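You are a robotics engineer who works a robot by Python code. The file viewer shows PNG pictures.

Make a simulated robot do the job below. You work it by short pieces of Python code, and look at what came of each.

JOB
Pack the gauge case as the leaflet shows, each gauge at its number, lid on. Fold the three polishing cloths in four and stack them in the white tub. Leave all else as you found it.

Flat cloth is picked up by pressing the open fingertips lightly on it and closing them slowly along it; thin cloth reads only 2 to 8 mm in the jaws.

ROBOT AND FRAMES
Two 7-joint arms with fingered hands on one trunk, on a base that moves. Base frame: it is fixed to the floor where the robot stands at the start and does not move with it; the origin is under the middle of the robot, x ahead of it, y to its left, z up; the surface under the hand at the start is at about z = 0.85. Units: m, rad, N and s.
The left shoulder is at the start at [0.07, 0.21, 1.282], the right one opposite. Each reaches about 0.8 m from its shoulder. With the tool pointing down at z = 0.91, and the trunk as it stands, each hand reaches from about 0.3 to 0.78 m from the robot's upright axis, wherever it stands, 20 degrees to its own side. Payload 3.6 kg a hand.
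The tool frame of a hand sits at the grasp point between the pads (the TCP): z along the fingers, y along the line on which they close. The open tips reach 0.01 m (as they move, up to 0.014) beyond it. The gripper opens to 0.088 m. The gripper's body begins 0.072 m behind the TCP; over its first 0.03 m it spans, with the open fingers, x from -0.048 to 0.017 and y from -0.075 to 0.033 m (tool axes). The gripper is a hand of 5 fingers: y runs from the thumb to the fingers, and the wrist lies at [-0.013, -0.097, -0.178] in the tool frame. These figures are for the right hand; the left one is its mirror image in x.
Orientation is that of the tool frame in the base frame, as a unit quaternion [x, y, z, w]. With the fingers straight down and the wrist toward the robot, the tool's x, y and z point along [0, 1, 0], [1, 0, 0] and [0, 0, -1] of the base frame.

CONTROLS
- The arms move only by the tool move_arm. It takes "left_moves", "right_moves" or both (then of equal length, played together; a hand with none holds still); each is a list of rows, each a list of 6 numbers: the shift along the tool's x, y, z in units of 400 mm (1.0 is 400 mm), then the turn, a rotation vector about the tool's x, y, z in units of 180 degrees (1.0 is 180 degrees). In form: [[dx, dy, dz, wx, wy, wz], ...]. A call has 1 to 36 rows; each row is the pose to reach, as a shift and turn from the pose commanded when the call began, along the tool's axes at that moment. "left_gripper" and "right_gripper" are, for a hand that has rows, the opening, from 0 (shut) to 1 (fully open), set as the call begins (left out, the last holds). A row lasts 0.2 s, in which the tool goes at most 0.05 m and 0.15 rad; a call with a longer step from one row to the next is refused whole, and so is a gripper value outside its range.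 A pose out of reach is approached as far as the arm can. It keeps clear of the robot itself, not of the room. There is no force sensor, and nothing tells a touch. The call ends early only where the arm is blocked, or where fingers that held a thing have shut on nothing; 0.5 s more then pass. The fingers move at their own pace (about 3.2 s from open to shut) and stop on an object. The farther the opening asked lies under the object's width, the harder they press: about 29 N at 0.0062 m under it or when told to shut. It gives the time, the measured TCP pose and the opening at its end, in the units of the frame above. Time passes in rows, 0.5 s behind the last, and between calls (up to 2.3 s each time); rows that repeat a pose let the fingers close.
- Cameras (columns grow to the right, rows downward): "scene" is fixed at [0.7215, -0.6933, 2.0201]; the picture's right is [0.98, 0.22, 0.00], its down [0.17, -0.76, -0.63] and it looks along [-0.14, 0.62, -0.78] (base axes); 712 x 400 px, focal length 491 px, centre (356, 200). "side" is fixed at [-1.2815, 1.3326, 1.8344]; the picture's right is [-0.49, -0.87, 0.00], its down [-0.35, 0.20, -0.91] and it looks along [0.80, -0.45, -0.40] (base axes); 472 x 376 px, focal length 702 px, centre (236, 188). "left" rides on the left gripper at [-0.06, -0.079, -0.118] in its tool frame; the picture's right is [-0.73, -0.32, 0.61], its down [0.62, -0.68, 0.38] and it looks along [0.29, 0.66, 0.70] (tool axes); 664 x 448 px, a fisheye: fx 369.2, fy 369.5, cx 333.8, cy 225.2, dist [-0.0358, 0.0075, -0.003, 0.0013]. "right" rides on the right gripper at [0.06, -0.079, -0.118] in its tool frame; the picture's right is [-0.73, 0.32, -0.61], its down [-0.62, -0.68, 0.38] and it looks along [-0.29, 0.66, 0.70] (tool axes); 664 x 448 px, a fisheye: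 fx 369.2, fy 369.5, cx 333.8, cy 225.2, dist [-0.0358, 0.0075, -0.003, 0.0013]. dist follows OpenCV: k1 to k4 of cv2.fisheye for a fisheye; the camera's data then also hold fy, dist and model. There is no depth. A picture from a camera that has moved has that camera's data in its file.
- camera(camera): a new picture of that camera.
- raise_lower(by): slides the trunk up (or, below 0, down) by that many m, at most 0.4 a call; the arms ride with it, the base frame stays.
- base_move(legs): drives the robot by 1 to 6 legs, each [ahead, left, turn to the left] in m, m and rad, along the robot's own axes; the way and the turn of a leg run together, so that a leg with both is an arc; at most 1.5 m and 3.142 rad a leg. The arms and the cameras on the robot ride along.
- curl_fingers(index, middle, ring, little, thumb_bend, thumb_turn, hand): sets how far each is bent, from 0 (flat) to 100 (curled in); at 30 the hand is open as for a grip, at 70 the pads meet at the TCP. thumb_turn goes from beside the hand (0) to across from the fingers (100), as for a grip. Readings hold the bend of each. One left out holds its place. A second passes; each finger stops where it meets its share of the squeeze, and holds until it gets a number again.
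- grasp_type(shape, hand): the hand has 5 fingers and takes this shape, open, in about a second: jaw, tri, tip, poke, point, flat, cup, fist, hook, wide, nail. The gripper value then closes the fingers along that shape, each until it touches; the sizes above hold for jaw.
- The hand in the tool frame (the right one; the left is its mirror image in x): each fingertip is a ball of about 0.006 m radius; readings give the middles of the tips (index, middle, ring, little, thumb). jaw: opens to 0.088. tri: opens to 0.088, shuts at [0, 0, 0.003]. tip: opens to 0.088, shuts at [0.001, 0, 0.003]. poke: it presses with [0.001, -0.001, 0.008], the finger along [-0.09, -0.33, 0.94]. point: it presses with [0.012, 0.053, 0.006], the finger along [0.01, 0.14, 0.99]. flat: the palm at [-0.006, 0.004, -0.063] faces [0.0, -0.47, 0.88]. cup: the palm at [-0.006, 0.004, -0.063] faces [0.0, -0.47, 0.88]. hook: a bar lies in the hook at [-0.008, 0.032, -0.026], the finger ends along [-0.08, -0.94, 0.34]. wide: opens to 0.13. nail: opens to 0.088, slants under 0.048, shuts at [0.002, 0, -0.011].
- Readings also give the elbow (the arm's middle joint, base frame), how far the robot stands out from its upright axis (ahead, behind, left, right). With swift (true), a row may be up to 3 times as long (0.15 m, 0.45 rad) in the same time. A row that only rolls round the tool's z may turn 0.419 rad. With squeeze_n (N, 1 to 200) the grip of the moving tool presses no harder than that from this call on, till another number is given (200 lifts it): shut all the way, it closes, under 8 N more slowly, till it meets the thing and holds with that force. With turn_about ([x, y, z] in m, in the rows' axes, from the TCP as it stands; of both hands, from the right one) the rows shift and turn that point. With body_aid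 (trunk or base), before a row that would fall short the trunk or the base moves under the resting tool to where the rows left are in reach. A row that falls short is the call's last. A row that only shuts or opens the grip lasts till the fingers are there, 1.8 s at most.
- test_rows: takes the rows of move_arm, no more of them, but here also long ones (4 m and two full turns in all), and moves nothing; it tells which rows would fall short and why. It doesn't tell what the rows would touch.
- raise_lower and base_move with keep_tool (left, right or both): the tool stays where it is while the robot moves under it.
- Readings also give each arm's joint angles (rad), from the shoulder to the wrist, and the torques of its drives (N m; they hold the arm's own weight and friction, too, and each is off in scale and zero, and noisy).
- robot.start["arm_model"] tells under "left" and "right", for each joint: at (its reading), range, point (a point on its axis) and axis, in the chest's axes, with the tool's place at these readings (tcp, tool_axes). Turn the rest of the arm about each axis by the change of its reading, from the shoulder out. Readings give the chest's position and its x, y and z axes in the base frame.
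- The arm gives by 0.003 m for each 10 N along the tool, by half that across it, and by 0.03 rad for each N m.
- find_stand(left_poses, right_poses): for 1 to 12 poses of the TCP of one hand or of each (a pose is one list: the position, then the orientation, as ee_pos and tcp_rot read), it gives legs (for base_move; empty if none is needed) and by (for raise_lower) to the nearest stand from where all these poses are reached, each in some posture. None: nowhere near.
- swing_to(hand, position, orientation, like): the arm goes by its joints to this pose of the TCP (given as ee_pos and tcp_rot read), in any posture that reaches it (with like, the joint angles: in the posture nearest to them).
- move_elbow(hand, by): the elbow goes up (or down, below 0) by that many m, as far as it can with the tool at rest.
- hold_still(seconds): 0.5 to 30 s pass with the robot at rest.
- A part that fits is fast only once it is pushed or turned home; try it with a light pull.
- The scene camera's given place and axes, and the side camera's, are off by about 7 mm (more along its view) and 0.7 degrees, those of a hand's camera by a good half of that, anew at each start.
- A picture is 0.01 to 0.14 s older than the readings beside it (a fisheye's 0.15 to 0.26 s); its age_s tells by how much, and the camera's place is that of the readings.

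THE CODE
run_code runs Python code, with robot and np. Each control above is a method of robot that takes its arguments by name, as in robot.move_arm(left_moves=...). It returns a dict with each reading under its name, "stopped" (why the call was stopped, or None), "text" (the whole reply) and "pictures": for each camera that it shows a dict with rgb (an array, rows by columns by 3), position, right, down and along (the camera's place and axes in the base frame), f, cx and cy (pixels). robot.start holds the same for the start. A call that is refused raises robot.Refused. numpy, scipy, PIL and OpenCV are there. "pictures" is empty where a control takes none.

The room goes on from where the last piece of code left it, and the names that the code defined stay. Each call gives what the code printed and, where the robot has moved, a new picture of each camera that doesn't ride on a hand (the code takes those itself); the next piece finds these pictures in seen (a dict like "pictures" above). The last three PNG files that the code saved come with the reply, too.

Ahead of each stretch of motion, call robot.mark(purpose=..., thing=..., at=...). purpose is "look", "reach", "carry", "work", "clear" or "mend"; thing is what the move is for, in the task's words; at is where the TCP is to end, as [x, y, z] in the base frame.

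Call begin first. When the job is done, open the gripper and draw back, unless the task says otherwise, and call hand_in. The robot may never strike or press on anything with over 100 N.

Request:
begin()

```text
The code runs in /workdir/runs/start0.
t: 0.0
left_ee_pos: [0.3515, 0.4113, 1.1167]
left_tcp_rot: [0.708, 0.706, -0.001, 0.0]
left_grip_width: 0.0876
left_shape: jaw
left_bend: [30.0, 30.0, 30.0, 30.0, 30.0, 97.0]
left_fingertips: [[-0.0051, 0.0483, 0.0014], [0.009, 0.0505, 0.0034], [0.0231, 0.0499, -0.0002], [0.0365, 0.0477, -0.0158], [0.0003, -0.0498, 0.0013]]
left_joint angles: [0.304, 2.37, -0.792, 2.368, 1.429, -0.227, 0.686]
left_joint torques: [3.23, 11.92, 5.33, -2.14, 0.03, 0.43, -0.15]
left_elbow: [0.028, 0.439, 1.484]
right_ee_pos: [0.5691, 0.048, 1.0321]
right_tcp_rot: [0.707, 0.708, -0.001, -0.001]
right_grip_width: 0.0876
right_shape: jaw
right_bend: [30.0, 30.0, 30.0, 30.0, 30.0, 97.0]
right_fingertips: [[0.005, 0.0491, 0.002], [-0.0095, 0.0503, 0.0033], [-0.0232, 0.0509, -0.0004], [-0.0363, 0.0481, -0.0161], [-0.0001, -0.0496, 0.0007]]
right_joint angles: [1.627, 0.164, -1.866, 1.52, -2.176, 1.206, -1.58]
right_joint torques: [15.5, -0.55, 5.91, -0.79, -0.39, -0.24, 0.04]
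right_elbow: [0.377, -0.233, 1.29]
trunk travel left (down, up): [-0.817, 0.123]
robot x, y, heading: [0.0005, -0.0002, 0.002]
stands out: [0.63, 0.27, 0.51, 0.3]
chest position: [0.0029, 0.0019, 1.2814]
chest axes: [[1.0, -0.0001, -0.0022], [0.0001, 1.0, -0.0015], [0.0022, 0.0015, 1.0]]
at 0 s; pictures: scene, side
```

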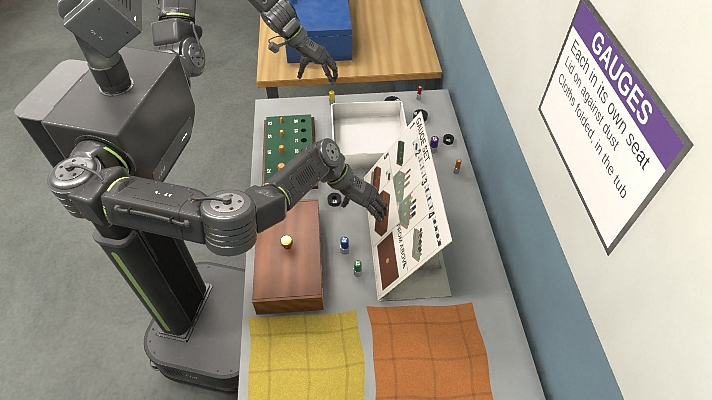

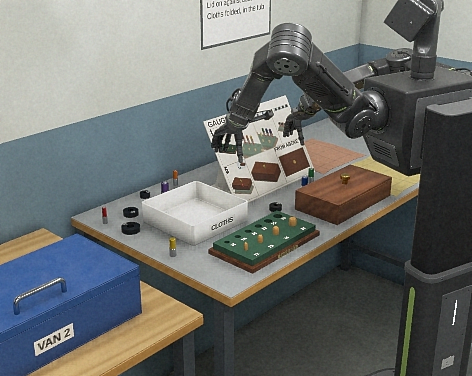

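```python
import numpy as np, cv2
from PIL import Image
print(robot.start.keys())
print(robot.start['arm_model'])
def save(pic,name,scale=1,box=None):
    im=Image.fromarray(pic['rgb'])
    if box: im=im.crop(box)
    if scale!=1: im=im.resize((int(im.width*scale),int(im.height*scale)),Image.LANCZOS)
    im.save(name)
P={}
for c in ['left','right','scene','side']:
    r=robot.camera(camera=c)
    P[c]=r['pictures'][c]
    print(c,{k:v for k,v in P[c].items() if k!='rgb'})
save(P['left'],'l.png',2);save(P['right'],'r.png',2);save(P['scene'],'s.png',3,(220,60,560,400))
```

```text
dict_keys(['stopped', 'text', 't', 'left_ee_pos', 'left_tcp_rot', 'left_grip_width', 'left_shape', 'left_bend', 'left_fingertips', 'left_joint angles', 'left_joint torques', 'left_elbow', 'right_ee_pos', 'right_tcp_rot', 'right_grip_width', 'right_shape', 'right_bend', 'right_fingertips', 'right_joint angles', 'right_joint torques', 'right_elbow', 'trunk travel left (down, up)', 'robot x, y, heading', 'stands out', 'chest position', 'chest axes', 'pictures', 'arm_model'])
{'left': {'at': [0.30334, 2.36981, -0.79168, 2.36806, 1.42995, -0.22619, 0.68609], 'range': [[-1.15192, 2.96706], [-0.40143, 2.56563], [-2.56563, 2.56563], [0.03491, 2.51327], [-2.86234, 2.86234], [-1.41372, 1.41372], [-3.00197, 3.00197]], 'point': [[0.0671, 0.1405, 0.0005], [0.0671, 0.2084, 0.0006], [0.0473, 0.2725, 0.0636], [0.0249, 0.4369, 0.203], [0.1053, 0.4485, 0.1488], [0.2492, 0.4205, 0.0157], [0.2824, 0.4205, -0.0281]], 'axis': [[0.0, -1.0, -0.0015], [0.9537, -0.0004, 0.3008], [0.2156, -0.6964, -0.6845], [-0.5313, 0.5045, -0.6806], [-0.7267, 0.1416, 0.6722], [-0.5058, -0.7725, -0.384], [-0.6039, -0.0008, 0.7971]], 'slides': [False, False, False, False, False, False, False], 'tcp': [0.3465, 0.4081, -0.1619], 'tool_axes':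 [[0.0011, 1.0, 0.0019], [1.0, -0.0011, 0.0026], [0.0026, 0.0019, -1.0]]}, 'right': {'at': [1.62647, 0.16336, -1.86506, 1.52071, -2.17677, 1.2062, -1.58005], 'range': [[-1.15192, 2.96706], [-0.40143, 2.56563], [-2.56563, 2.56563], [0.03491, 2.51327], [-2.86234, 2.86234], [-1.41372, 1.41372], [-3.00197, 3.00197]], 'point': [[0.0671, -0.1442, 0.0001], [0.0671, -0.2122, 0.0], [0.1578, -0.2271, 0.0052], [0.3743, -0.2346, 0.0093], [0.4233, -0.1535, -0.0144], [0.4672, 0.0317, -0.069], [0.5004, 0.0319, -0.1129]], 'axis': [[0.0, -1.0, -0.0015], [0.0578, 0.0015, -0.9983], [0.985, -0.1626, 0.0568], [-0.0083, 0.2848, 0.9585], [0.2212, 0.9353, -0.276], [-0.7968, 0.0102, -0.6041], [0.6042, 0.0031, -0.7969]], 'slides': [False, False, False, False, False, False, False], 'tcp': [0.5645, 0.045, -0.2465], 'tool_axes': [[-0.0011, 1.0, 0.003], [1.0, 0.0011, 0.0029], [0.0029, 0.003, -1.0]]}}
left {'position': array([0.2724, 0.3519, 1.2349]), 'right': array([-0.3242, -0.7255, -0.6071]), 'down': array([-0.6806,  0.6246, -0.383 ]), 'along': array([ 0.657 ,  0.289 , -0.6963]), 'f': 369.2, 'cx': 333.8, 'cy': 225.2, 'fy': 369.5, 'dist': array([-0.0358,  0.0075, -0.003 ,  0.0013]), 'model': 'fisheye', 'age_s': 0.181}
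right {'position': array([0.4909, 0.1069, 1.1505]), 'right': array([ 0.3234, -0.7265,  0.6062]), 'down': array([-0.6811, -0.6235, -0.3838]), 'along': array([ 0.6568, -0.2887, -0.6966]), 'f': 369.2, 'cx': 333.8, 'cy': 225.2, 'fy': 369.5, 'dist': array([-0.0358,  0.0075, -0.003 ,  0.0013]), 'model': 'fisheye', 'age_s': 0.25}
scene {'position': array([ 0.7215, -0.6933,  2.0201]), 'right': array([0.9762, 0.2171, 0.    ]), 'down': array([ 0.1685, -0.7577, -0.6304]), 'along': array([-0.1369,  0.6154, -0.7762]), 'f': 491.1, 'cx': 356.0, 'cy': 200.0, 'age_s': 0.081}
side {'position': array([-1.2815,  1.3326,  1.8344]), 'right': array([-0.4932, -0.8699,  0.    ]), 'down': array([-0.3515,  0.1993, -0.9147]), 'along': array([ 0.7957, -0.4512, -0.4041]), 'f': 701.6, 'cx': 236.0, 'cy': 188.0, 'age_s': 0.099}
at 0 s; pictures: l.png, r.png, s.png
```

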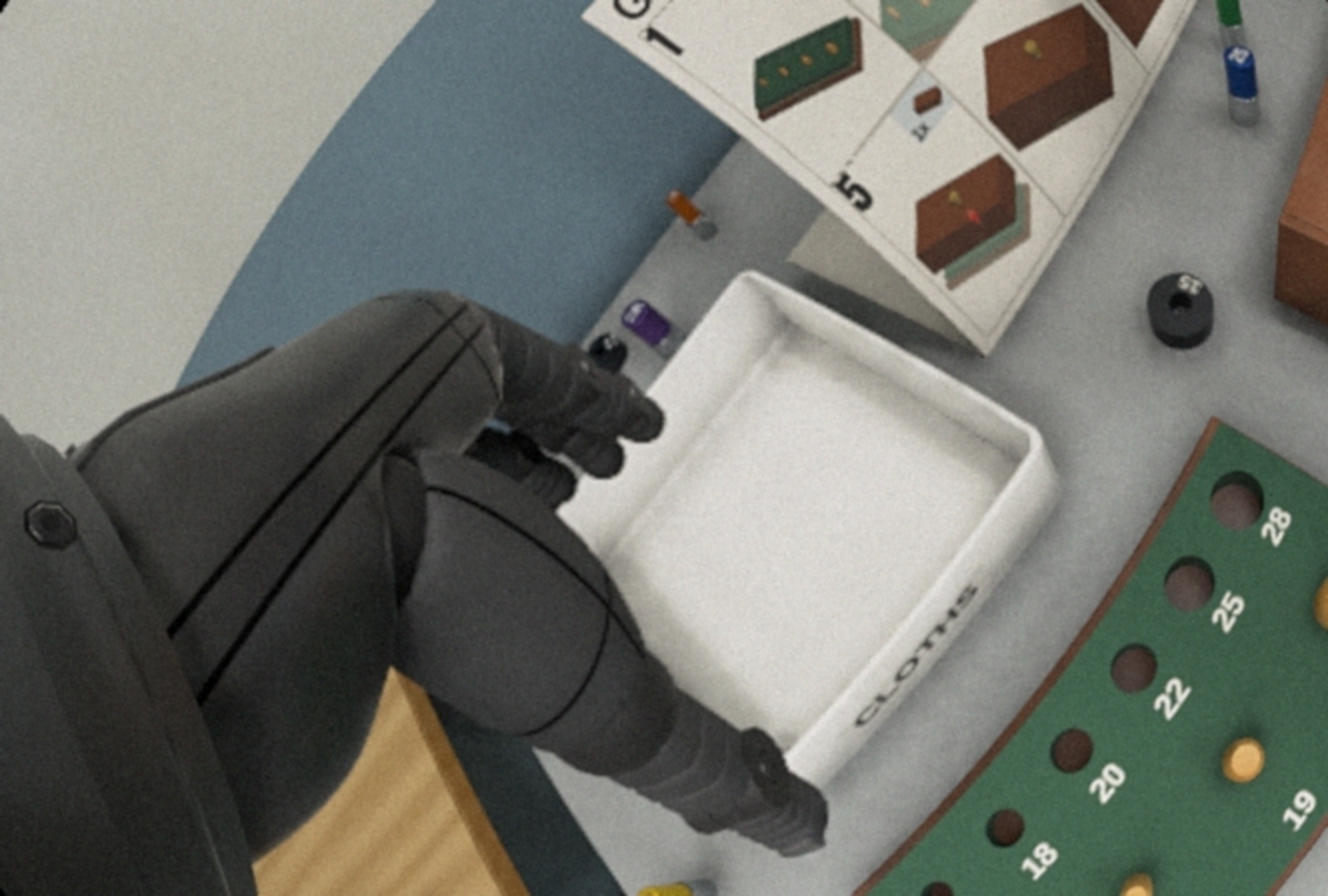

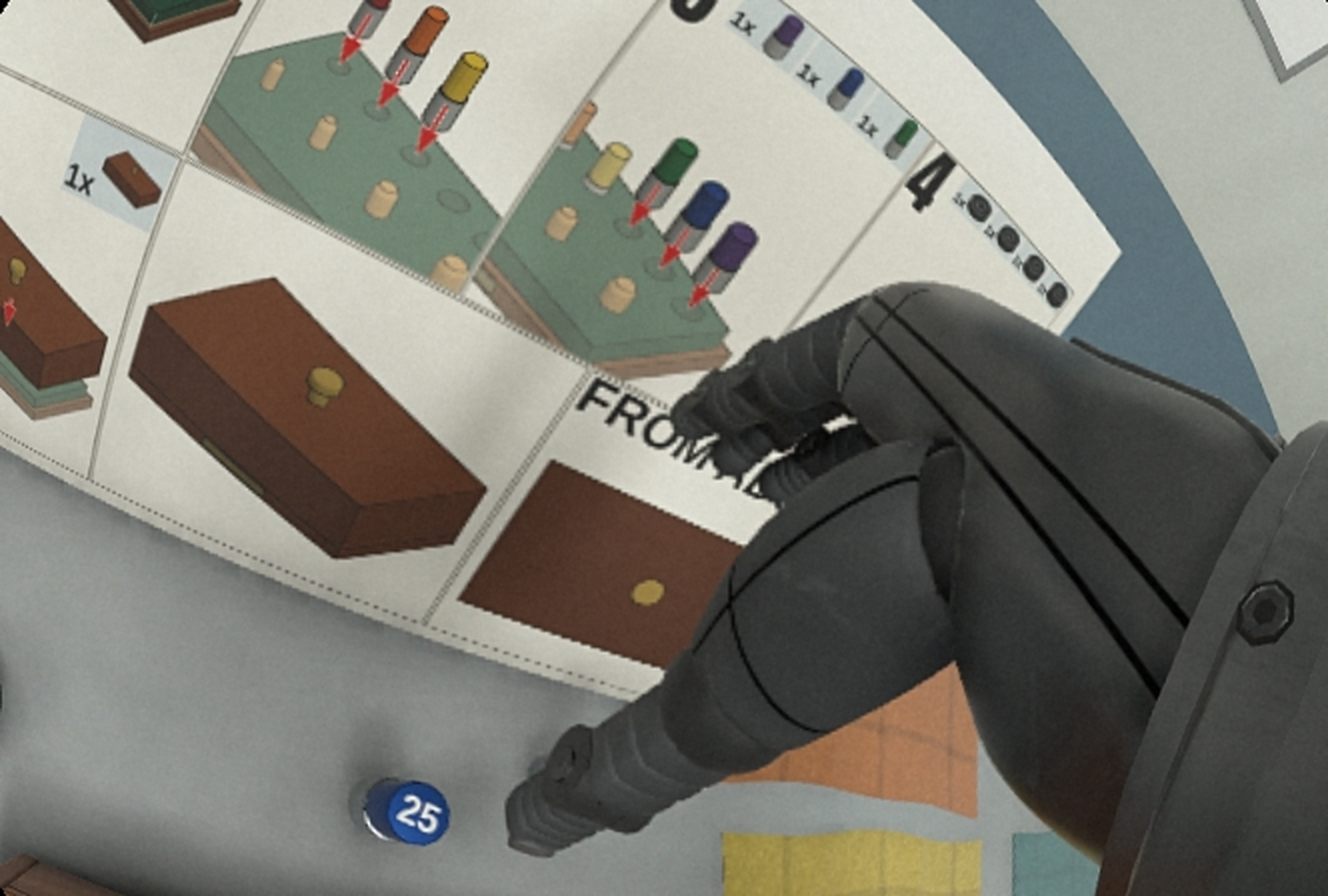

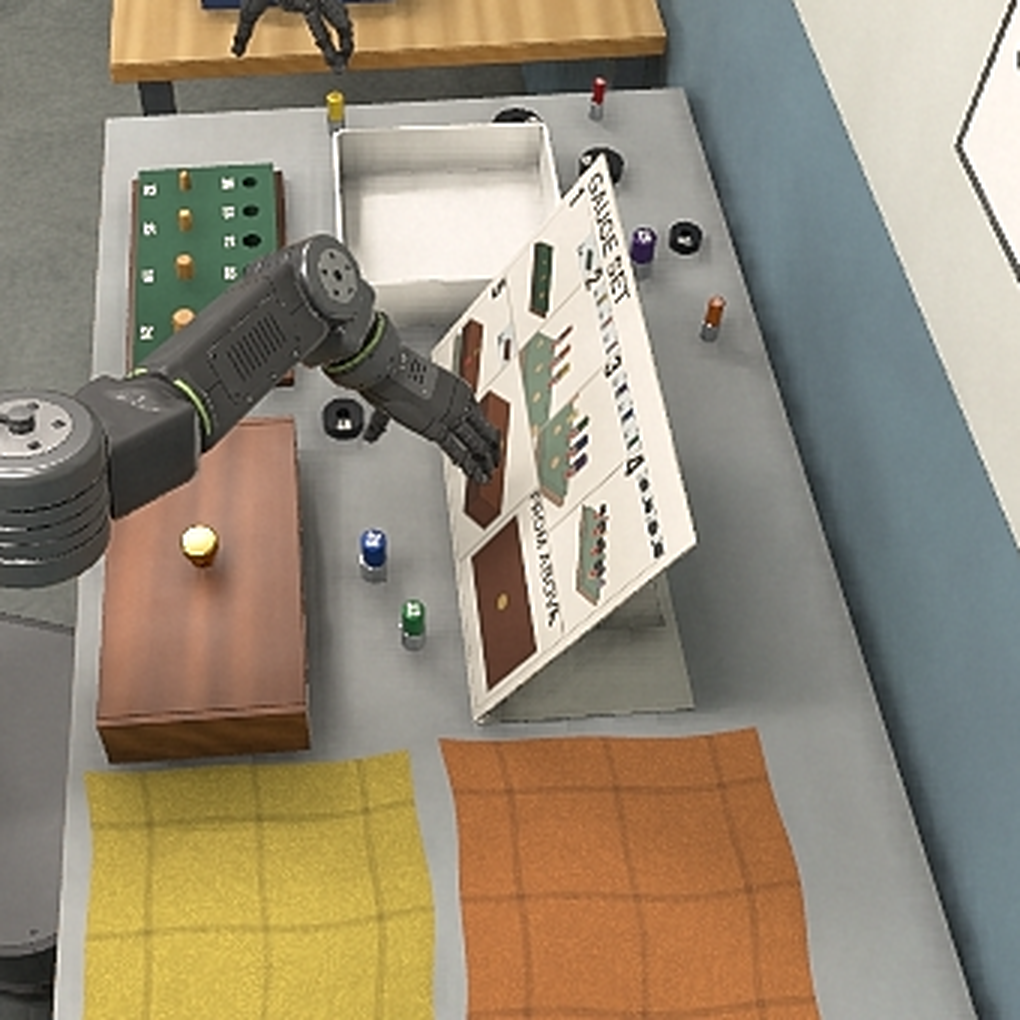

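```python
from scipy.spatial.transform import Rotation as Rot
def ray(p,u,v):
    if p.get('model')=='fisheye':
        K=np.array([[p['f'],0,p['cx']],[0,p['fy'],p['cy']],[0,0,1.]])
        x,y=(u-p['cx'])/p['f'],(v-p['cy'])/p['fy']
        rd=np.hypot(x,y); th=rd;k=p['dist']
        for _ in range(20):
            f=th*(1+k[0]*th**2+k[1]*th**4+k[2]*th**6+k[3]*th**8)-rd
            df=1+3*k[0]*th**2+5*k[1]*th**4+7*k[2]*th**6+9*k[3]*th**8
            th-=f/df
        s=np.sin(th)/max(rd,1e-9)
        d=p['right']*x*s+p['down']*y*s+p['along']*np.cos(th)
    else:
        d=p['right']*(u-p['cx'])/p['f']+p['down']*(v-p['cy'])/p['f']+p['along']
    return np.array(p['position']),d/np.linalg.norm(d)
def onz(p,u,v,z):
    o,d=ray(p,u,v); return o+d*(z-o[2])/d[2]
def proj(p,X):
    X=np.asarray(X,float); d=X-p['position']
    x,y,z=d@p['right'],d@p['down'],d@p['along']
    if p.get('model')=='fisheye':
        r=np.hypot(x,y);th=np.arctan2(r,z);k=p['dist']
        rd=th*(1+k[0]*th**2+k[1]*th**4+k[2]*th**6+k[3]*th**8)
        return np.stack([p['cx']+p['f']*rd*x/np.maximum(r,1e-12),p['cy']+p['fy']*rd*y/np.maximum(r,1e-12)],-1)
    return np.stack([p['cx']+p['f']*x/z,p['cy']+p['f']*y/z],-1)
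def tri(*obs):
    A=np.zeros((3,3));b=np.zeros(3);rs=[]
    for p,u,v in obs:
        o,d=ray(p,u,v);M=np.eye(3)-np.outer(d,d);A+=M;b+=M@o;rs.append((o,M))
    X=np.linalg.solve(A,b)
    return X,[round(float(np.linalg.norm(M@(X-o))),4) for o,M in rs]
def ortho(p,x0,x1,y0,y1,z,res=0.001,name=None,grid=0.05,marks=[]):
    # picture from above: up = +x, left = +y
    xs=np.arange(x1,x0,-res);ys=np.arange(y1,y0,-res)
    X,Y=np.meshgrid(xs,ys,indexing='ij')
    uv=proj(p,np.stack([X,Y,np.full_like(X,z)],-1)).astype(np.float32)
    im=cv2.remap(p['rgb'],uv[...,0],uv[...,1],cv2.INTER_CUBIC)
    im=np.ascontiguousarray(im)
    if name:
        o=im.copy()
        if grid:
            for gx in np.arange(np.ceil(x0/grid)*grid,x1,grid):
                r=int(round((x1-gx)/res));cv2.line(o,(0,r),(12,r),(255,0,255),1);cv2.putText(o,'%.3f'%gx,(14,r+4),0,0.4,(255,0,255),1)
                for gy in np.arange(np.ceil(y0/grid)*grid,y1,grid):
                    c=int(round((y1-gy)/res));cv2.drawMarker(o,(c,r),(255,0,255),cv2.MARKER_CROSS,5,1)
            for gy in np.arange(np.ceil(y0/grid)*grid,y1,grid):
                c=int(round((y1-gy)/res));cv2.line(o,(c,0),(c,12),(255,0,255),1);cv2.putText(o,'%.3f'%gy,(c-18,24),0,0.4,(255,0,255),1)
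        for m in marks:
            c=(int(round((y1-m[1])/res*16)),int(round((x1-m[0])/res*16)))
            if len(m)>2: cv2.circle(o,c,int(m[2]/res*16),(255,0,0),1,cv2.LINE_AA,4)
            cv2.drawMarker(o,(c[0]//16,c[1]//16),(255,0,0),cv2.MARKER_CROSS,7,1)
        Image.fromarray(o).save(name)
    return im
np.set_printoptions(precision=4,suppress=True)
save(P['side'],'a.png',4,(60,100,400,320))
save(P['scene'],'b.png',5,(245,70,480,260))
ortho(P['scene'],0.2,1.0,-0.6,0.75,0.85,0.001,'c.png',0.1)
```

```text
at 0 s; pictures: a.png, b.png, c.png
```

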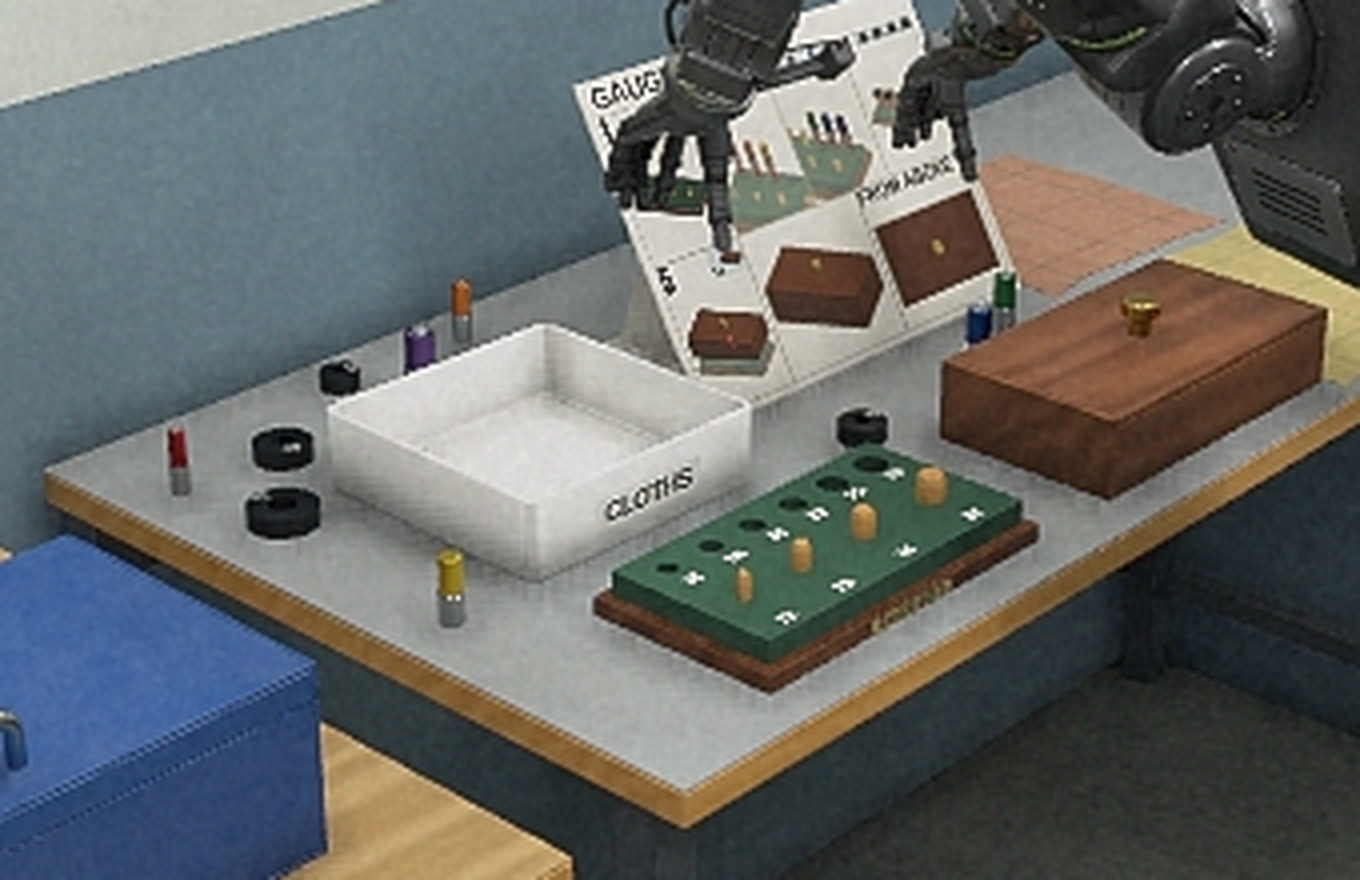

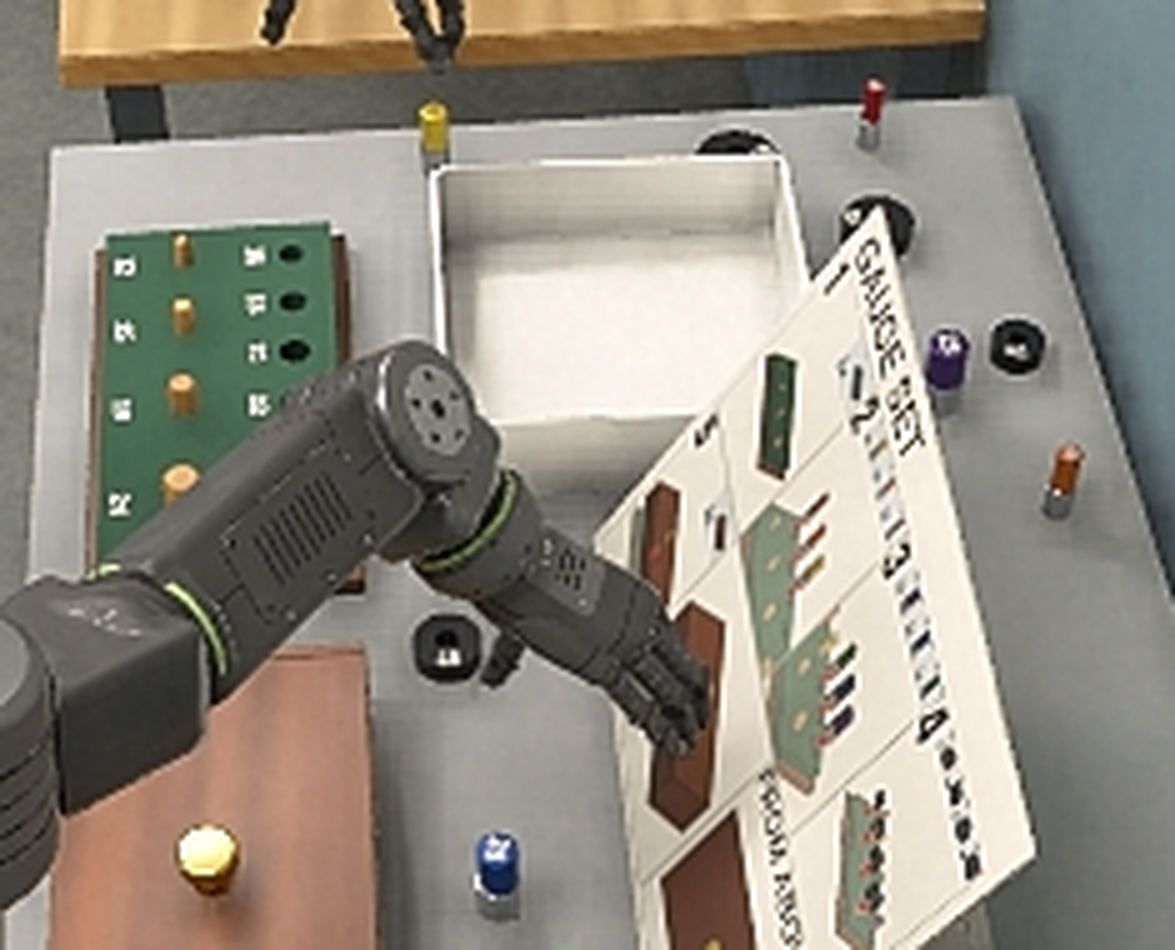

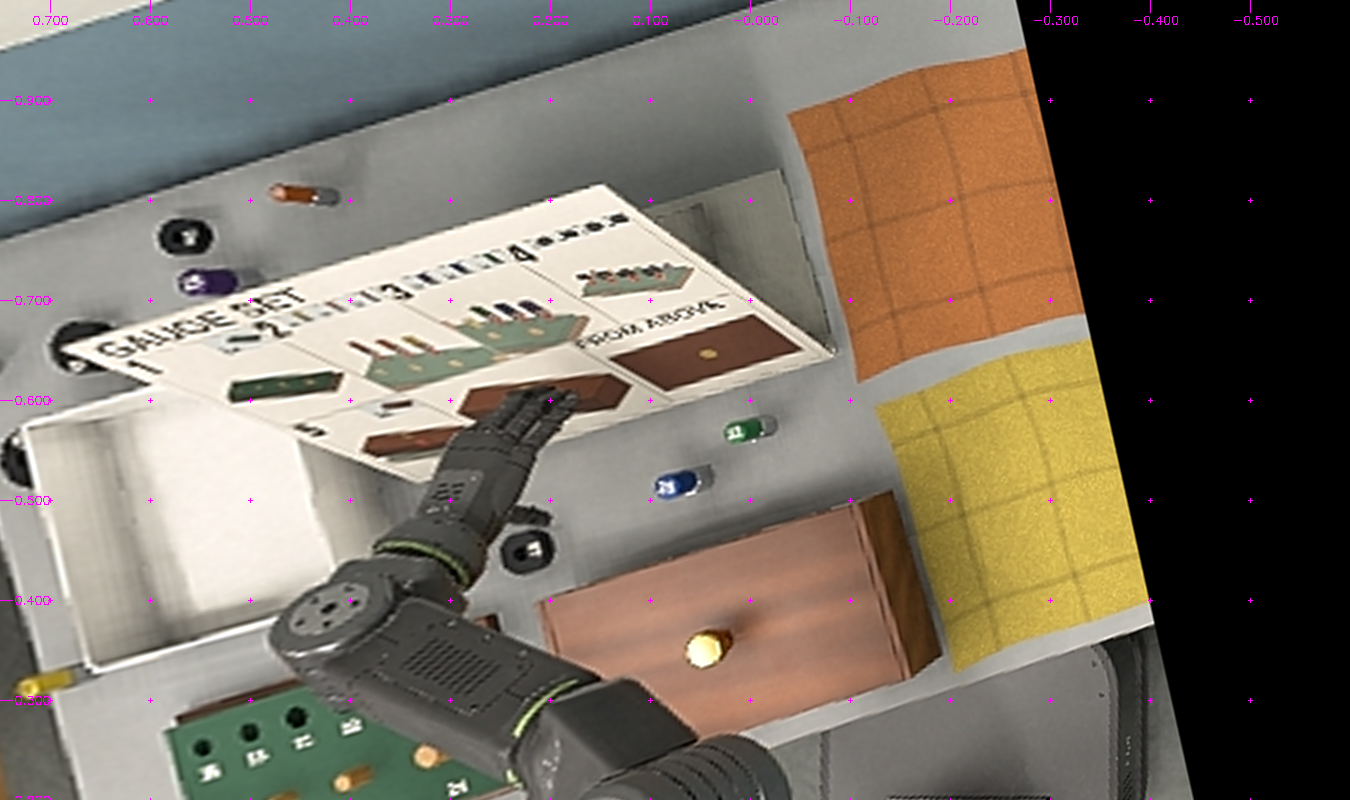

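```python
S,D,L,R_=P['scene'],P['side'],P['left'],P['right']
s=lambda u,v:(S,245+u/5,70+v/5)
s3=lambda u,v:(S,220+u/3,60+v/3)
d=lambda u,v:(D,60+u/4,100+v/4)
l=lambda u,v:(L,u/2-.25,v/2-.25)
r=lambda u,v:(R_,u/2-.25,v/2-.25)
pts={
'red top':[s(875,82),d(176,431)],
'orange top':[s(1070,448),d(460,284),l(674,197)],
'yellow top':[s(433,108),d(450,555)],
'purple top':[s(948,342),d(418,330),l(634,311)],
'blue top':[s(497,846),d(979,308),l(1238,55),r(419,813)],
'green top':[s3(413,608),d(1005,275)],
'ring15':[s(447,641),d(862,418),l(1180,301)],
'ring12':[s(1018,341),d(340,369)],
'ring?':[s(877,220),d(282,438)],
'knob':[s(207,852),d(1140,301)],
'h16':[s(291,254),d(667,568)],
'h18':[s(292,301),d(711,546),l(1005,828)],
'h20':[s(294,350),d(752,525),l(1072,750)],
'h22':[d(793,504),l(1134,668)],
'h25':[d(833,484),l(1190,584)],
'h28':[d(871,464),l(1237,499)],
'p12':[s(182,238),d(744,570)],
'p15':[s(183,302),d(801,541)],
'p19':[s(181,381),d(863,508),l(1243,760)],
'p24':[s(181,476),d(931,473)],
'tub NL':[s(436,170),d(537,505)],
'tub FL':[s(779,157),d(328,408)],
'tub FR':[d(547,324),l(748,272)],
'tub NR':[d(751,403),l(1036,430)],
'table NL':[s(52,148),d(686,793)],
'table FL':[s(1014,97),d(46,470)],
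'leaf TL':[s(880,207),d(573,83),l(583,14)],
'leaf TR':[s(1036,853),r(1120,252)],
'leaf BL':[d(752,402),l(986,354)],
'green NL':[s(106,237),d(769,641)],
'green FL':[s(329,222),d(612,574)],
'green FR':[d(870,446),l(1218,424)],
'lid FL':[s(366,648),d(941,362)],
'lid NR':[s3(97,715),d(1326,310)],
'lid FR':[s3(307,705),d(1163,260)],
}
for k,v in pts.items(): print(k,*tri(*v))
```

```text
red top [0.63   0.7286 0.9113] [0.0132, 0.0132]
orange top [0.8    0.398  0.9062] [0.0153, 0.0095, 0.0119]
yellow top [0.3306 0.6337 0.9136] [0.0108, 0.0108]
purple top [0.7166 0.4751 0.9084] [0.0138, 0.0078, 0.0111]
blue top [0.5208 0.0372 0.9091] [0.0083, 0.0085, 0.0071, 0.0053]
green top [ 0.5731 -0.0188  0.9026] [0.0036, 0.0036]
ring15 [0.4504 0.201  0.8716] [0.0082, 0.0074, 0.0097]
ring12 [0.7592 0.5376 0.868 ] [0.0095, 0.0095]
ring? [0.6504 0.6334 0.8715] [0.0099, 0.0099]
knob [ 0.3817 -0.0179  0.947 ] [0.0017, 0.0017]
h16 [0.2681 0.492  0.8923] [0.008, 0.008]
h18 [0.2863 0.4379 0.8916] [0.0136, 0.0075, 0.0118]
h20 [0.3005 0.3942 0.8919] [0.0129, 0.0082, 0.012]
h22 [0.3187 0.3429 0.8788] [0.0049, 0.0049]
h25 [0.3326 0.2986 0.8791] [0.0051, 0.0051]
h28 [0.3476 0.2543 0.8796] [0.0054, 0.0054]
p12 [0.2014 0.4678 0.9151] [0.0077, 0.0077]
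p15 [0.2207 0.4099 0.9138] [0.0077, 0.0077]
p19 [0.2473 0.3325 0.9145] [0.0107, 0.0086, 0.0105]
p24 [0.2674 0.266  0.9107] [0.0054, 0.0054]
tub NL [0.3521 0.5558 0.9243] [0.012, 0.012]
tub FL [0.579  0.6209 0.9243] [0.0104, 0.0104]
tub FR [0.6663 0.3788 0.9029] [0.0011, 0.0011]
tub NR [0.4351 0.313  0.9081] [0.0034, 0.0034]
table NL [0.052  0.5986 0.8595] [0.0087, 0.0087]
table FL [0.7288 0.806  0.8548] [0.0136, 0.0136]
leaf TL [0.6675 0.3486 1.1188] [0.0136, 0.0078, 0.0114]
leaf TR [ 0.7922 -0.0546  1.121 ] [0.0068, 0.0068]
leaf BL [0.4925 0.2928 0.8853] [0.0098, 0.0098]
green NL [0.1402 0.4827 0.8926] [0.0065, 0.0065]
green FL [0.2835 0.5291 0.891 ] [0.0091, 0.0091]
green FR [0.3838 0.233  0.8746] [0.0045, 0.0045]
lid FL [0.4177 0.1546 0.9178] [0.0041, 0.0041]
lid NR [ 0.3428 -0.1844  0.9184] [0.0017, 0.0017]
lid FR [ 0.5079 -0.139   0.9158] [0.0048, 0.0048]
at 0 s; pictures: none, as the robot has not moved
```

```python
import time
from scipy.optimize import least_squares
def adj(p,x):
    q=dict(p);Rm=Rot.from_rotvec(x[3:6]).as_matrix()
    q['position']=p['position']+x[:3]
    for k in('right','down','along'): q[k]=Rm@p[k]
    return q
cams=[S,D,L,R_]
names=[k for k in pts if k not in('leaf BL',)]
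def tip(st,hand,i):
    return np.array(st[hand+'_ee_pos'])+Rot.from_quat(st[hand+'_tcp_rot']).apply(st[hand+'_fingertips'][i])
st0=robot.start
def res(x):
    cs=[adj(c,x[6*i:6*i+6]) for i,c in enumerate(cams)]
    out=[]
    for j,k in enumerate(names):
        X=x[24+3*j:27+3*j]
        for p,u,v in pts[k]:
            i=[id(c) for c in cams].index(id(p))
            out+=list((proj(cs[i],X)-[u,v])/0.7)
    for i,(a,b) in enumerate([(.007,.012),(.007,.012),(.003,.005),(.003,.005)]):
        out+=list(x[6*i:6*i+3]/a)+list(x[6*i+3:6*i+6]/b)
    Z=lambda k:x[26+3*names.index(k)]
    for grp in (['red top','orange top','yellow top','purple top','blue top','green top'],['h16','h18','h20','h22','h25','h28','green NL','green FL','green FR'],['tub NL','tub FL','tub FR','tub NR'],['table NL','table FL'],['ring15','ring12','ring?'],['lid FL','lid NR','lid FR']):
        z=np.array([Z(k) for k in grp]);out+=list((z-z.mean())/0.001)
    out.append((Z('table NL')-0.85)/0.005)
    return np.array(out)
x0=np.r_[np.zeros(24),np.concatenate([tri(*pts[k])[0] for k in names])]
sol=least_squares(res,x0,loss='soft_l1')
print(sol.cost,sol.x[:24].reshape(4,6))
TH=np.radians(17)
def uv(X): return np.array([X[0]*np.cos(TH)+X[1]*np.sin(TH),-X[0]*np.sin(TH)+X[1]*np.cos(TH)]+list(X[2:]))
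def xy(U): return np.array([U[0]*np.cos(TH)-U[1]*np.sin(TH),U[0]*np.sin(TH)+U[1]*np.cos(TH)]+list(U[2:]))
W={k:sol.x[24+3*j:27+3*j] for j,k in enumerate(names)}
for k in names: print(k,W[k],uv(W[k]))
xS,xD=sol.x[:6],sol.x[6:12]
S2,D2=adj(S,xS),adj(D,xD)
save(S,'a.png',4,(0,100,300,400));save(D,'b.png',3)
for h,c in(('left',L),('right',R_)):
    print(h,[proj(c,tip(st0,h,i))*2 for i in range(5)])
```

```text
10.41036039445543 [[-0.0037  0.004  -0.0036 -0.0145 -0.002   0.0022]
 [-0.0026  0.0005 -0.0002 -0.0002 -0.0038 -0.0047]
 [ 0.0005  0.0013  0.0001 -0.0004  0.0004  0.0013]
 [ 0.0006 -0.0025  0.0007 -0.0015 -0.0005 -0.    ]]
red top [0.6323 0.7099 0.9053] [0.8122 0.494  0.9053]
orange top [0.7986 0.3881 0.9051] [0.8772 0.1377 0.9051]
yellow top [0.3361 0.6141 0.9055] [0.501  0.489  0.9055]
purple top [0.7163 0.4657 0.9057] [0.8211 0.2359 0.9057]
blue top [0.5227 0.0272 0.9051] [ 0.5078 -0.1269  0.9051]
green top [ 0.5745 -0.0371  0.9051] [ 0.5385 -0.2034  0.9051]
ring15 [0.453  0.1894 0.8656] [0.4886 0.0487 0.8656]
ring12 [0.76   0.5187 0.8655] [0.8785 0.2738 0.8655]
ring? [0.6529 0.6148 0.8658] [0.8041 0.397  0.8658]
knob [ 0.3848 -0.0366  0.947 ] [ 0.3573 -0.1475  0.947 ]
h16 [0.2741 0.4721 0.8857] [0.4001 0.3713 0.8857]
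h18 [0.2873 0.4283 0.8858] [0.3999 0.3256 0.8858]
h20 [0.3016 0.3841 0.8857] [0.4007 0.2791 0.8857]
h22 [0.3156 0.3403 0.8857] [0.4013 0.2332 0.8857]
h25 [0.3295 0.2965 0.8857] [0.4017 0.1872 0.8857]
h28 [0.3445 0.2524 0.8857] [0.4032 0.1407 0.8857]
p12 [0.2078 0.4475 0.9087] [0.3296 0.3672 0.9087]
p15 [0.2268 0.3896 0.9081] [0.3308 0.3063 0.9081]
p19 [0.2484 0.3226 0.9077] [0.3319 0.2358 0.9077]
p24 [0.2728 0.246  0.907 ] [0.3328 0.1555 0.907 ]
tub NL [0.3566 0.5361 0.9186] [0.4977 0.4084 0.9186]
tub FL [0.5819 0.6021 0.9188] [0.7326 0.4057 0.9188]
tub FR [0.6464 0.3788 0.9188] [0.7289 0.1732 0.9188]
tub NR [0.428  0.313  0.9188] [0.5008 0.1742 0.9188]
table NL [0.0597 0.5782 0.8495] [0.2261 0.5355 0.8495]
table FL [0.7303 0.7873 0.8493] [0.9285 0.5394 0.8493]
leaf TL [0.6664 0.3395 1.1163] [0.7365 0.1299 1.1163]
leaf TR [ 0.7915 -0.063   1.1182] [ 0.7385 -0.2917  1.1182]
green NL [0.1473 0.4625 0.8856] [0.276  0.3992 0.8856]
green FL [0.2891 0.5091 0.8854] [0.4253 0.4023 0.8854]
green FR [0.3789 0.2337 0.8854] [0.4307 0.1127 0.8854]
lid FL [0.4212 0.135  0.9173] [0.4423 0.006  0.9173]
lid NR [ 0.3452 -0.2014  0.9178] [ 0.2713 -0.2935  0.9178]
lid FR [ 0.5101 -0.1552  0.9176] [ 0.4424 -0.2976  0.9176]
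left [array([635.5207, 421.9628]), array([599.0263, 454.346 ]), array([553.0493, 484.2749]), array([476.8967, 500.5089]), array([777.0631, 803.6254])]
right [array([696.6106, 422.708 ]), array([735.1261, 457.5802]), array([781.585 , 483.1435]), array([857.0061, 500.037 ]), array([555.3592, 805.1763])]
at 0 s; pictures: a.png, b.png
```

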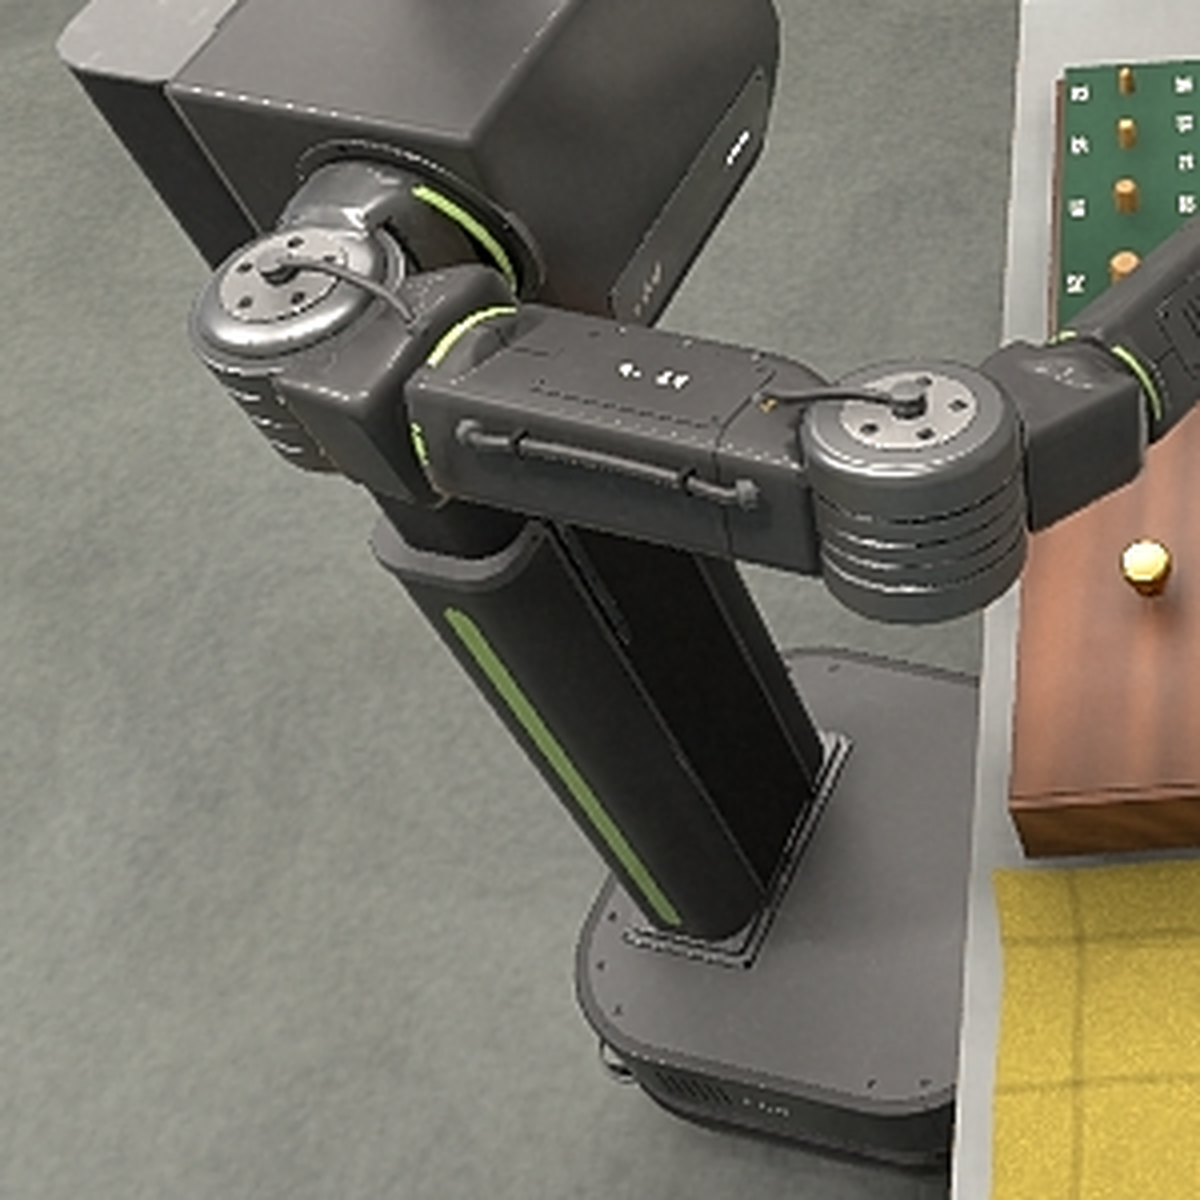

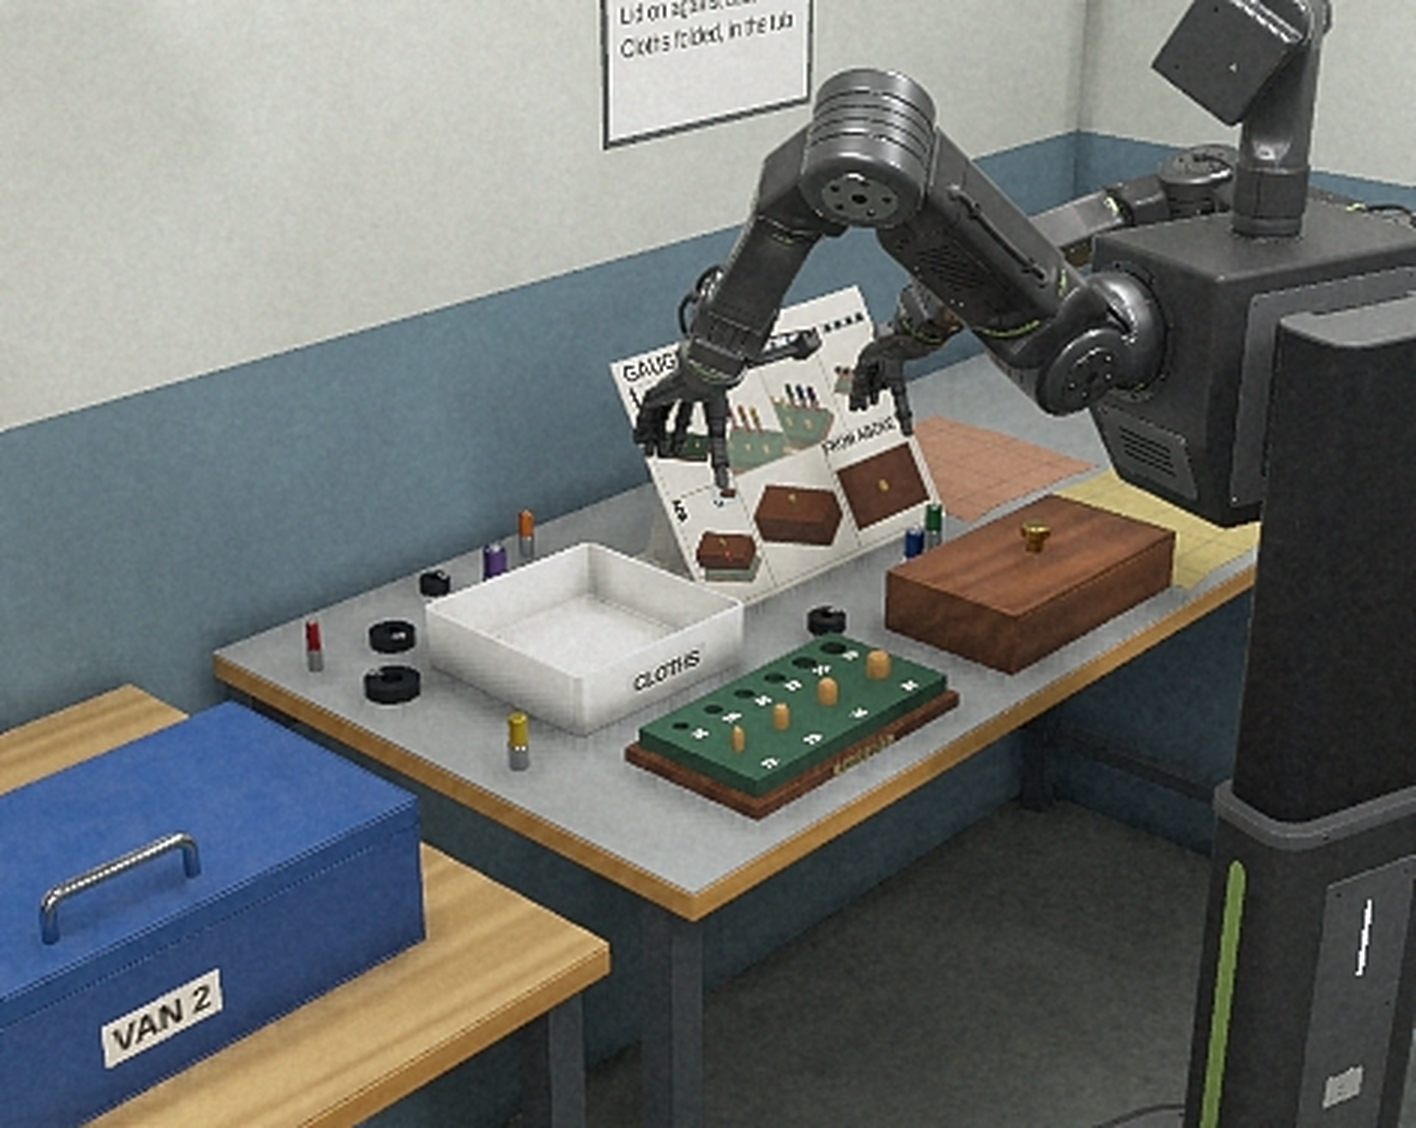

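```python
AM=robot.start['arm_model']
AMn={h:{k:np.array(v) for k,v in AM[h].items()} for h in AM}
def rod(a,t):
    K=np.array([[0,-a[2],a[1]],[a[2],0,-a[0]],[-a[1],a[0],0]]);return np.eye(3)+np.sin(t)*K+(1-np.cos(t))*K@K
def fk(h,q):
    m=AMn[h];Rm=np.eye(3);t=np.zeros(3);ps=[];ax=[]
    for i in range(7):
        a=m['axis'][i]/np.linalg.norm(m['axis'][i]);p=m['point'][i]
        ps.append(Rm@p+t);ax.append(Rm@a)
        Ri=rod(a,q[i]-m['at'][i]);t=Rm@(p-Ri@p)+t;Rm=Rm@Ri
    return Rm@m['tcp']+t,Rm@m['tool_axes'].T,np.array(ps),np.array(ax)
def ik(h,p,Rt,q0,it=60,cen=0.0):
    m=AMn[h];lo,hi=m['range'].T;q=np.array(q0,float)
    for _ in range(it):
        pp,RR,ps,ax=fk(h,q)
        e=np.r_[p-pp,0.3*Rot.from_matrix(Rt@RR.T).as_rotvec()]
        if np.linalg.norm(e)<2e-4 and (cen==0 or _>25):break
        J=np.r_[np.cross(ax,pp-ps).T,0.3*ax.T]
        Ji=J.T@np.linalg.inv(J@J.T+1e-4*np.eye(6))
        dq=Ji@e
        if cen and _<it-8:
            mid=(lo+hi)/2;x=(q-mid)/((hi-lo)/2)
            dq+=(np.eye(7)-Ji@J)@(-cen*x**5)
        dq*=min(1,0.4/max(1e-9,abs(dq).max()))
        q=np.clip(q+dq,lo,hi)
    pp,RR,ps,ax=fk(h,q)
    e=np.r_[p-pp,0.3*Rot.from_matrix(Rt@RR.T).as_rotvec()]
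    return q,np.linalg.norm(e),min((q-lo).min(),(hi-q).min()),ps
R0=np.array([[0,1,0],[1,0,0],[0,0,-1.]]).T
def Rz(a): return Rot.from_euler('z',a,degrees=True).as_matrix()
def Rdown(yaw,pitch=0,roll=0): # yaw of tool y; pitch>0: fingers point toward +y side
    return Rz(yaw)@R0@Rot.from_euler('x',-pitch,degrees=True).as_matrix()@Rot.from_euler('y',roll,degrees=True).as_matrix()
qL=np.array(st0['left_joint angles']);qR=np.array(st0['right_joint angles'])
def tryp(h,U,yaw,stand,q0,**k):
    u0,v0,hd,dz=stand
    p=Rz(-hd)@(np.array(U)-[u0,v0,1.2814+dz])
    q,e,mg,ps=ik(h,p,Rdown(yaw-hd,**k),q0,cen=0.3)
    ps=(Rz(hd)@ps.T).T+[u0,v0,1.2814+dz]
    return q,e,mg,ps
for stand in [(0.15,0.08,0,0),(0.17,0.05,0,-0.05)]:
  print(stand)
  for nm,U in dict(red=(.812,.494,.895),orange=(.877,.138,.895),purple=(.821,.236,.895),r12=(.8785,.274,.86),yel=(.5,.489,.895),h16=(.4,.371,.91),h28=(.4,.14,.91),p12=(.33,.367,.9),p24=(.33,.155,.9)).items():
    o=[]
    for yaw in (30,0,-30,-60,-90):
        q,e,mg,ps=tryp('left',U,yaw,stand,[1.,1.,-0.3,1.5,1.,0,0.3])
        o.append('%d: e%.3f m%.2f el%s'%(yaw,e,mg,np.round(ps[3],2)))
    print(nm,' | '.join(o))
print(robot.test_rows(left_moves=[[0,0.1,0,0,0,0]])['text'])
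```

```text
(0.15, 0.08, 0, 0)
red 30: e0.000 m0.43 el[0.44 0.4  1.1 ] | 0: e0.000 m0.65 el[0.44 0.45 1.14] | -30: e0.026 m0.40 el[0.46 0.45 1.18] | -60: e0.068 m0.00 el[0.48 0.4  1.17] | -90: e0.102 m0.16 el[0.46 0.45 1.2 ]
orange 30: e0.042 m0.12 el[0.48 0.2  1.15] | 0: e0.018 m0.00 el[0.5  0.2  1.19] | -30: e0.049 m0.40 el[0.5  0.28 1.16] | -60: e0.072 m0.40 el[0.51 0.3  1.18] | -90: e0.112 m0.00 el[0.5  0.24 1.18]
purple 30: e0.000 m0.22 el[0.45 0.26 1.08] | 0: e0.000 m0.39 el[0.45 0.34 1.08] | -30: e0.000 m0.61 el[0.47 0.38 1.13] | -60: e0.004 m0.09 el[0.51 0.3  1.18] | -90: e0.056 m0.00 el[0.51 0.29 1.18]
r12 30: e0.023 m0.12 el[0.5  0.27 1.17] | 0: e0.033 m0.48 el[0.49 0.33 1.15] | -30: e0.062 m0.40 el[0.49 0.34 1.14] | -60: e0.084 m0.00 el[0.5  0.3  1.16] | -90: e0.128 m0.27 el[0.5  0.36 1.18]
yel 30: e0.000 m0.21 el[0.12 0.47 1.05] | 0: e0.000 m0.43 el[0.11 0.5  1.08] | -30: e0.000 m0.60 el[0.26 0.59 1.32] | -60: e0.000 m0.79 el[0.24 0.6  1.26] | -90: e0.000 m0.35 el[0.27 0.59 1.23]
h16 30: e0.040 m0.00 el[0.02 0.32 1.05] | 0: e0.015 m0.00 el[0.01 0.37 1.07] | -30: e0.000 m0.08 el[0.03 0.44 1.09] | -60: e0.000 m0.21 el[0.26 0.59 1.33] | -90: e0.000 m0.33 el[0.24 0.6  1.29]
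h28 30: e0.000 m0.09 el[0.04 0.2  1.05] | 0: e0.000 m0.04 el[0.04 0.27 1.03] | -30: e0.005 m0.00 el[0.12 0.4  1.01] | -60: e0.000 m0.03 el[0.26 0.5  1.07] | -90: e0.127 m0.00 el[0.47 0.44 1.37]
p12 30: e0.064 m0.00 el[-0.05  0.29  1.13] | 0: e0.032 m0.00 el[-0.04  0.27  1.11] | -30: e0.000 m0.03 el[-0.03  0.34  1.1 ] | -60: e0.000 m0.13 el[0.2  0.59 1.32] | -90: e0.000 m0.21 el[0.26 0.59 1.33]
p24 30: e0.000 m0.10 el[-0.02  0.26  1.08] | 0: e0.005 m0.00 el[0.01 0.36 1.06] | -30: e0.040 m0.00 el[0.09 0.46 1.06] | -60: e0.037 m0.00 el[0.2  0.52 1.08] | -90: e0.198 m0.00 el[0.47 0.45 1.36]
(0.17, 0.05, 0, -0.05)
red 30: e0.000 m0.29 el[0.43 0.42 1.06] | 0: e0.000 m0.55 el[0.43 0.47 1.11] | -30: e0.000 m0.29 el[0.48 0.43 1.15] | -60: e0.050 m0.00 el[0.5  0.39 1.15] | -90: e0.089 m0.15 el[0.48 0.44 1.17]
orange 30: e0.000 m0.21 el[0.51 0.19 1.11] | 0: e0.000 m0.38 el[0.51 0.26 1.08] | -30: e0.000 m0.55 el[0.52 0.28 1.12] | -60: e0.035 m0.50 el[0.53 0.29 1.15] | -90: e0.076 m0.00 el[0.53 0.22 1.15]
purple 30: e0.000 m0.06 el[0.45 0.22 1.01] | 0: e0.000 m0.28 el[0.46 0.38 1.06] | -30: e0.000 m0.54 el[0.47 0.41 1.1 ] | -60: e0.000 m0.60 el[0.51 0.38 1.17] | -90: e0.022 m0.04 el[0.53 0.29 1.15]
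r12 30: e0.000 m0.36 el[0.5  0.26 1.07] | 0: e0.000 m0.52 el[0.49 0.32 1.07] | -30: e0.000 m0.19 el[0.52 0.3  1.13] | -60: e0.050 m0.00 el[0.53 0.29 1.13] | -90: e0.098 m0.20 el[0.52 0.35 1.15]
yel 30: e0.000 m0.20 el[0.12 0.48 1.05] | 0: e0.000 m0.33 el[0.11 0.47 1.04] | -30: e0.000 m0.54 el[0.27 0.55 1.33] | -60: e0.000 m0.74 el[0.26 0.56 1.28] | -90: e0.000 m0.28 el[0.26 0.57 1.22]
h16 30: e0.127 m0.00 el[0.02 0.3  1.02] | 0: e0.072 m0.00 el[0.01 0.34 1.03] | -30: e0.001 m0.00 el[0.03 0.41 1.05] | -60: e0.000 m0.14 el[0.26 0.54 1.35] | -90: e0.000 m0.26 el[0.25 0.55 1.32]
h28 30: e0.028 m0.00 el[0.03 0.16 1.02] | 0: e0.095 m0.00 el[0.03 0.24 1.01] | -30: e0.120 m0.00 el[0.15 0.43 0.99] | -60: e0.096 m0.00 el[0.29 0.52 1.08] | -90: e0.056 m0.00 el[0.48 0.44 1.31]
p12 30: e0.141 m0.00 el[-0.02  0.18  1.09] | 0: e0.083 m0.00 el[-0.02  0.22  1.07] | -30: e0.020 m0.00 el[-0.02  0.31  1.07] | -60: e0.000 m0.06 el[0.21 0.54 1.35] | -90: e0.000 m0.14 el[0.25 0.55 1.34]
p24 30: e0.056 m0.00 el[-0.02  0.25  1.06] | 0: e0.121 m0.00 el[0.02 0.38 1.05] | -30: e0.175 m0.00 el[0.15 0.51 1.07] | -60: e0.175 m0.00 el[0.22 0.55 1.12] | -90: e0.175 m0.00 el[0.46 0.46 1.3 ]
every row is in reach
left fingertips at the last pose, as now bent (base frame): [[0.439, 0.405, 1.115], [0.44, 0.419, 1.114], [0.44, 0.433, 1.117], [0.438, 0.446, 1.133], [0.34, 0.41, 1.116]]
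at 0 s; pictures: scene, side
```

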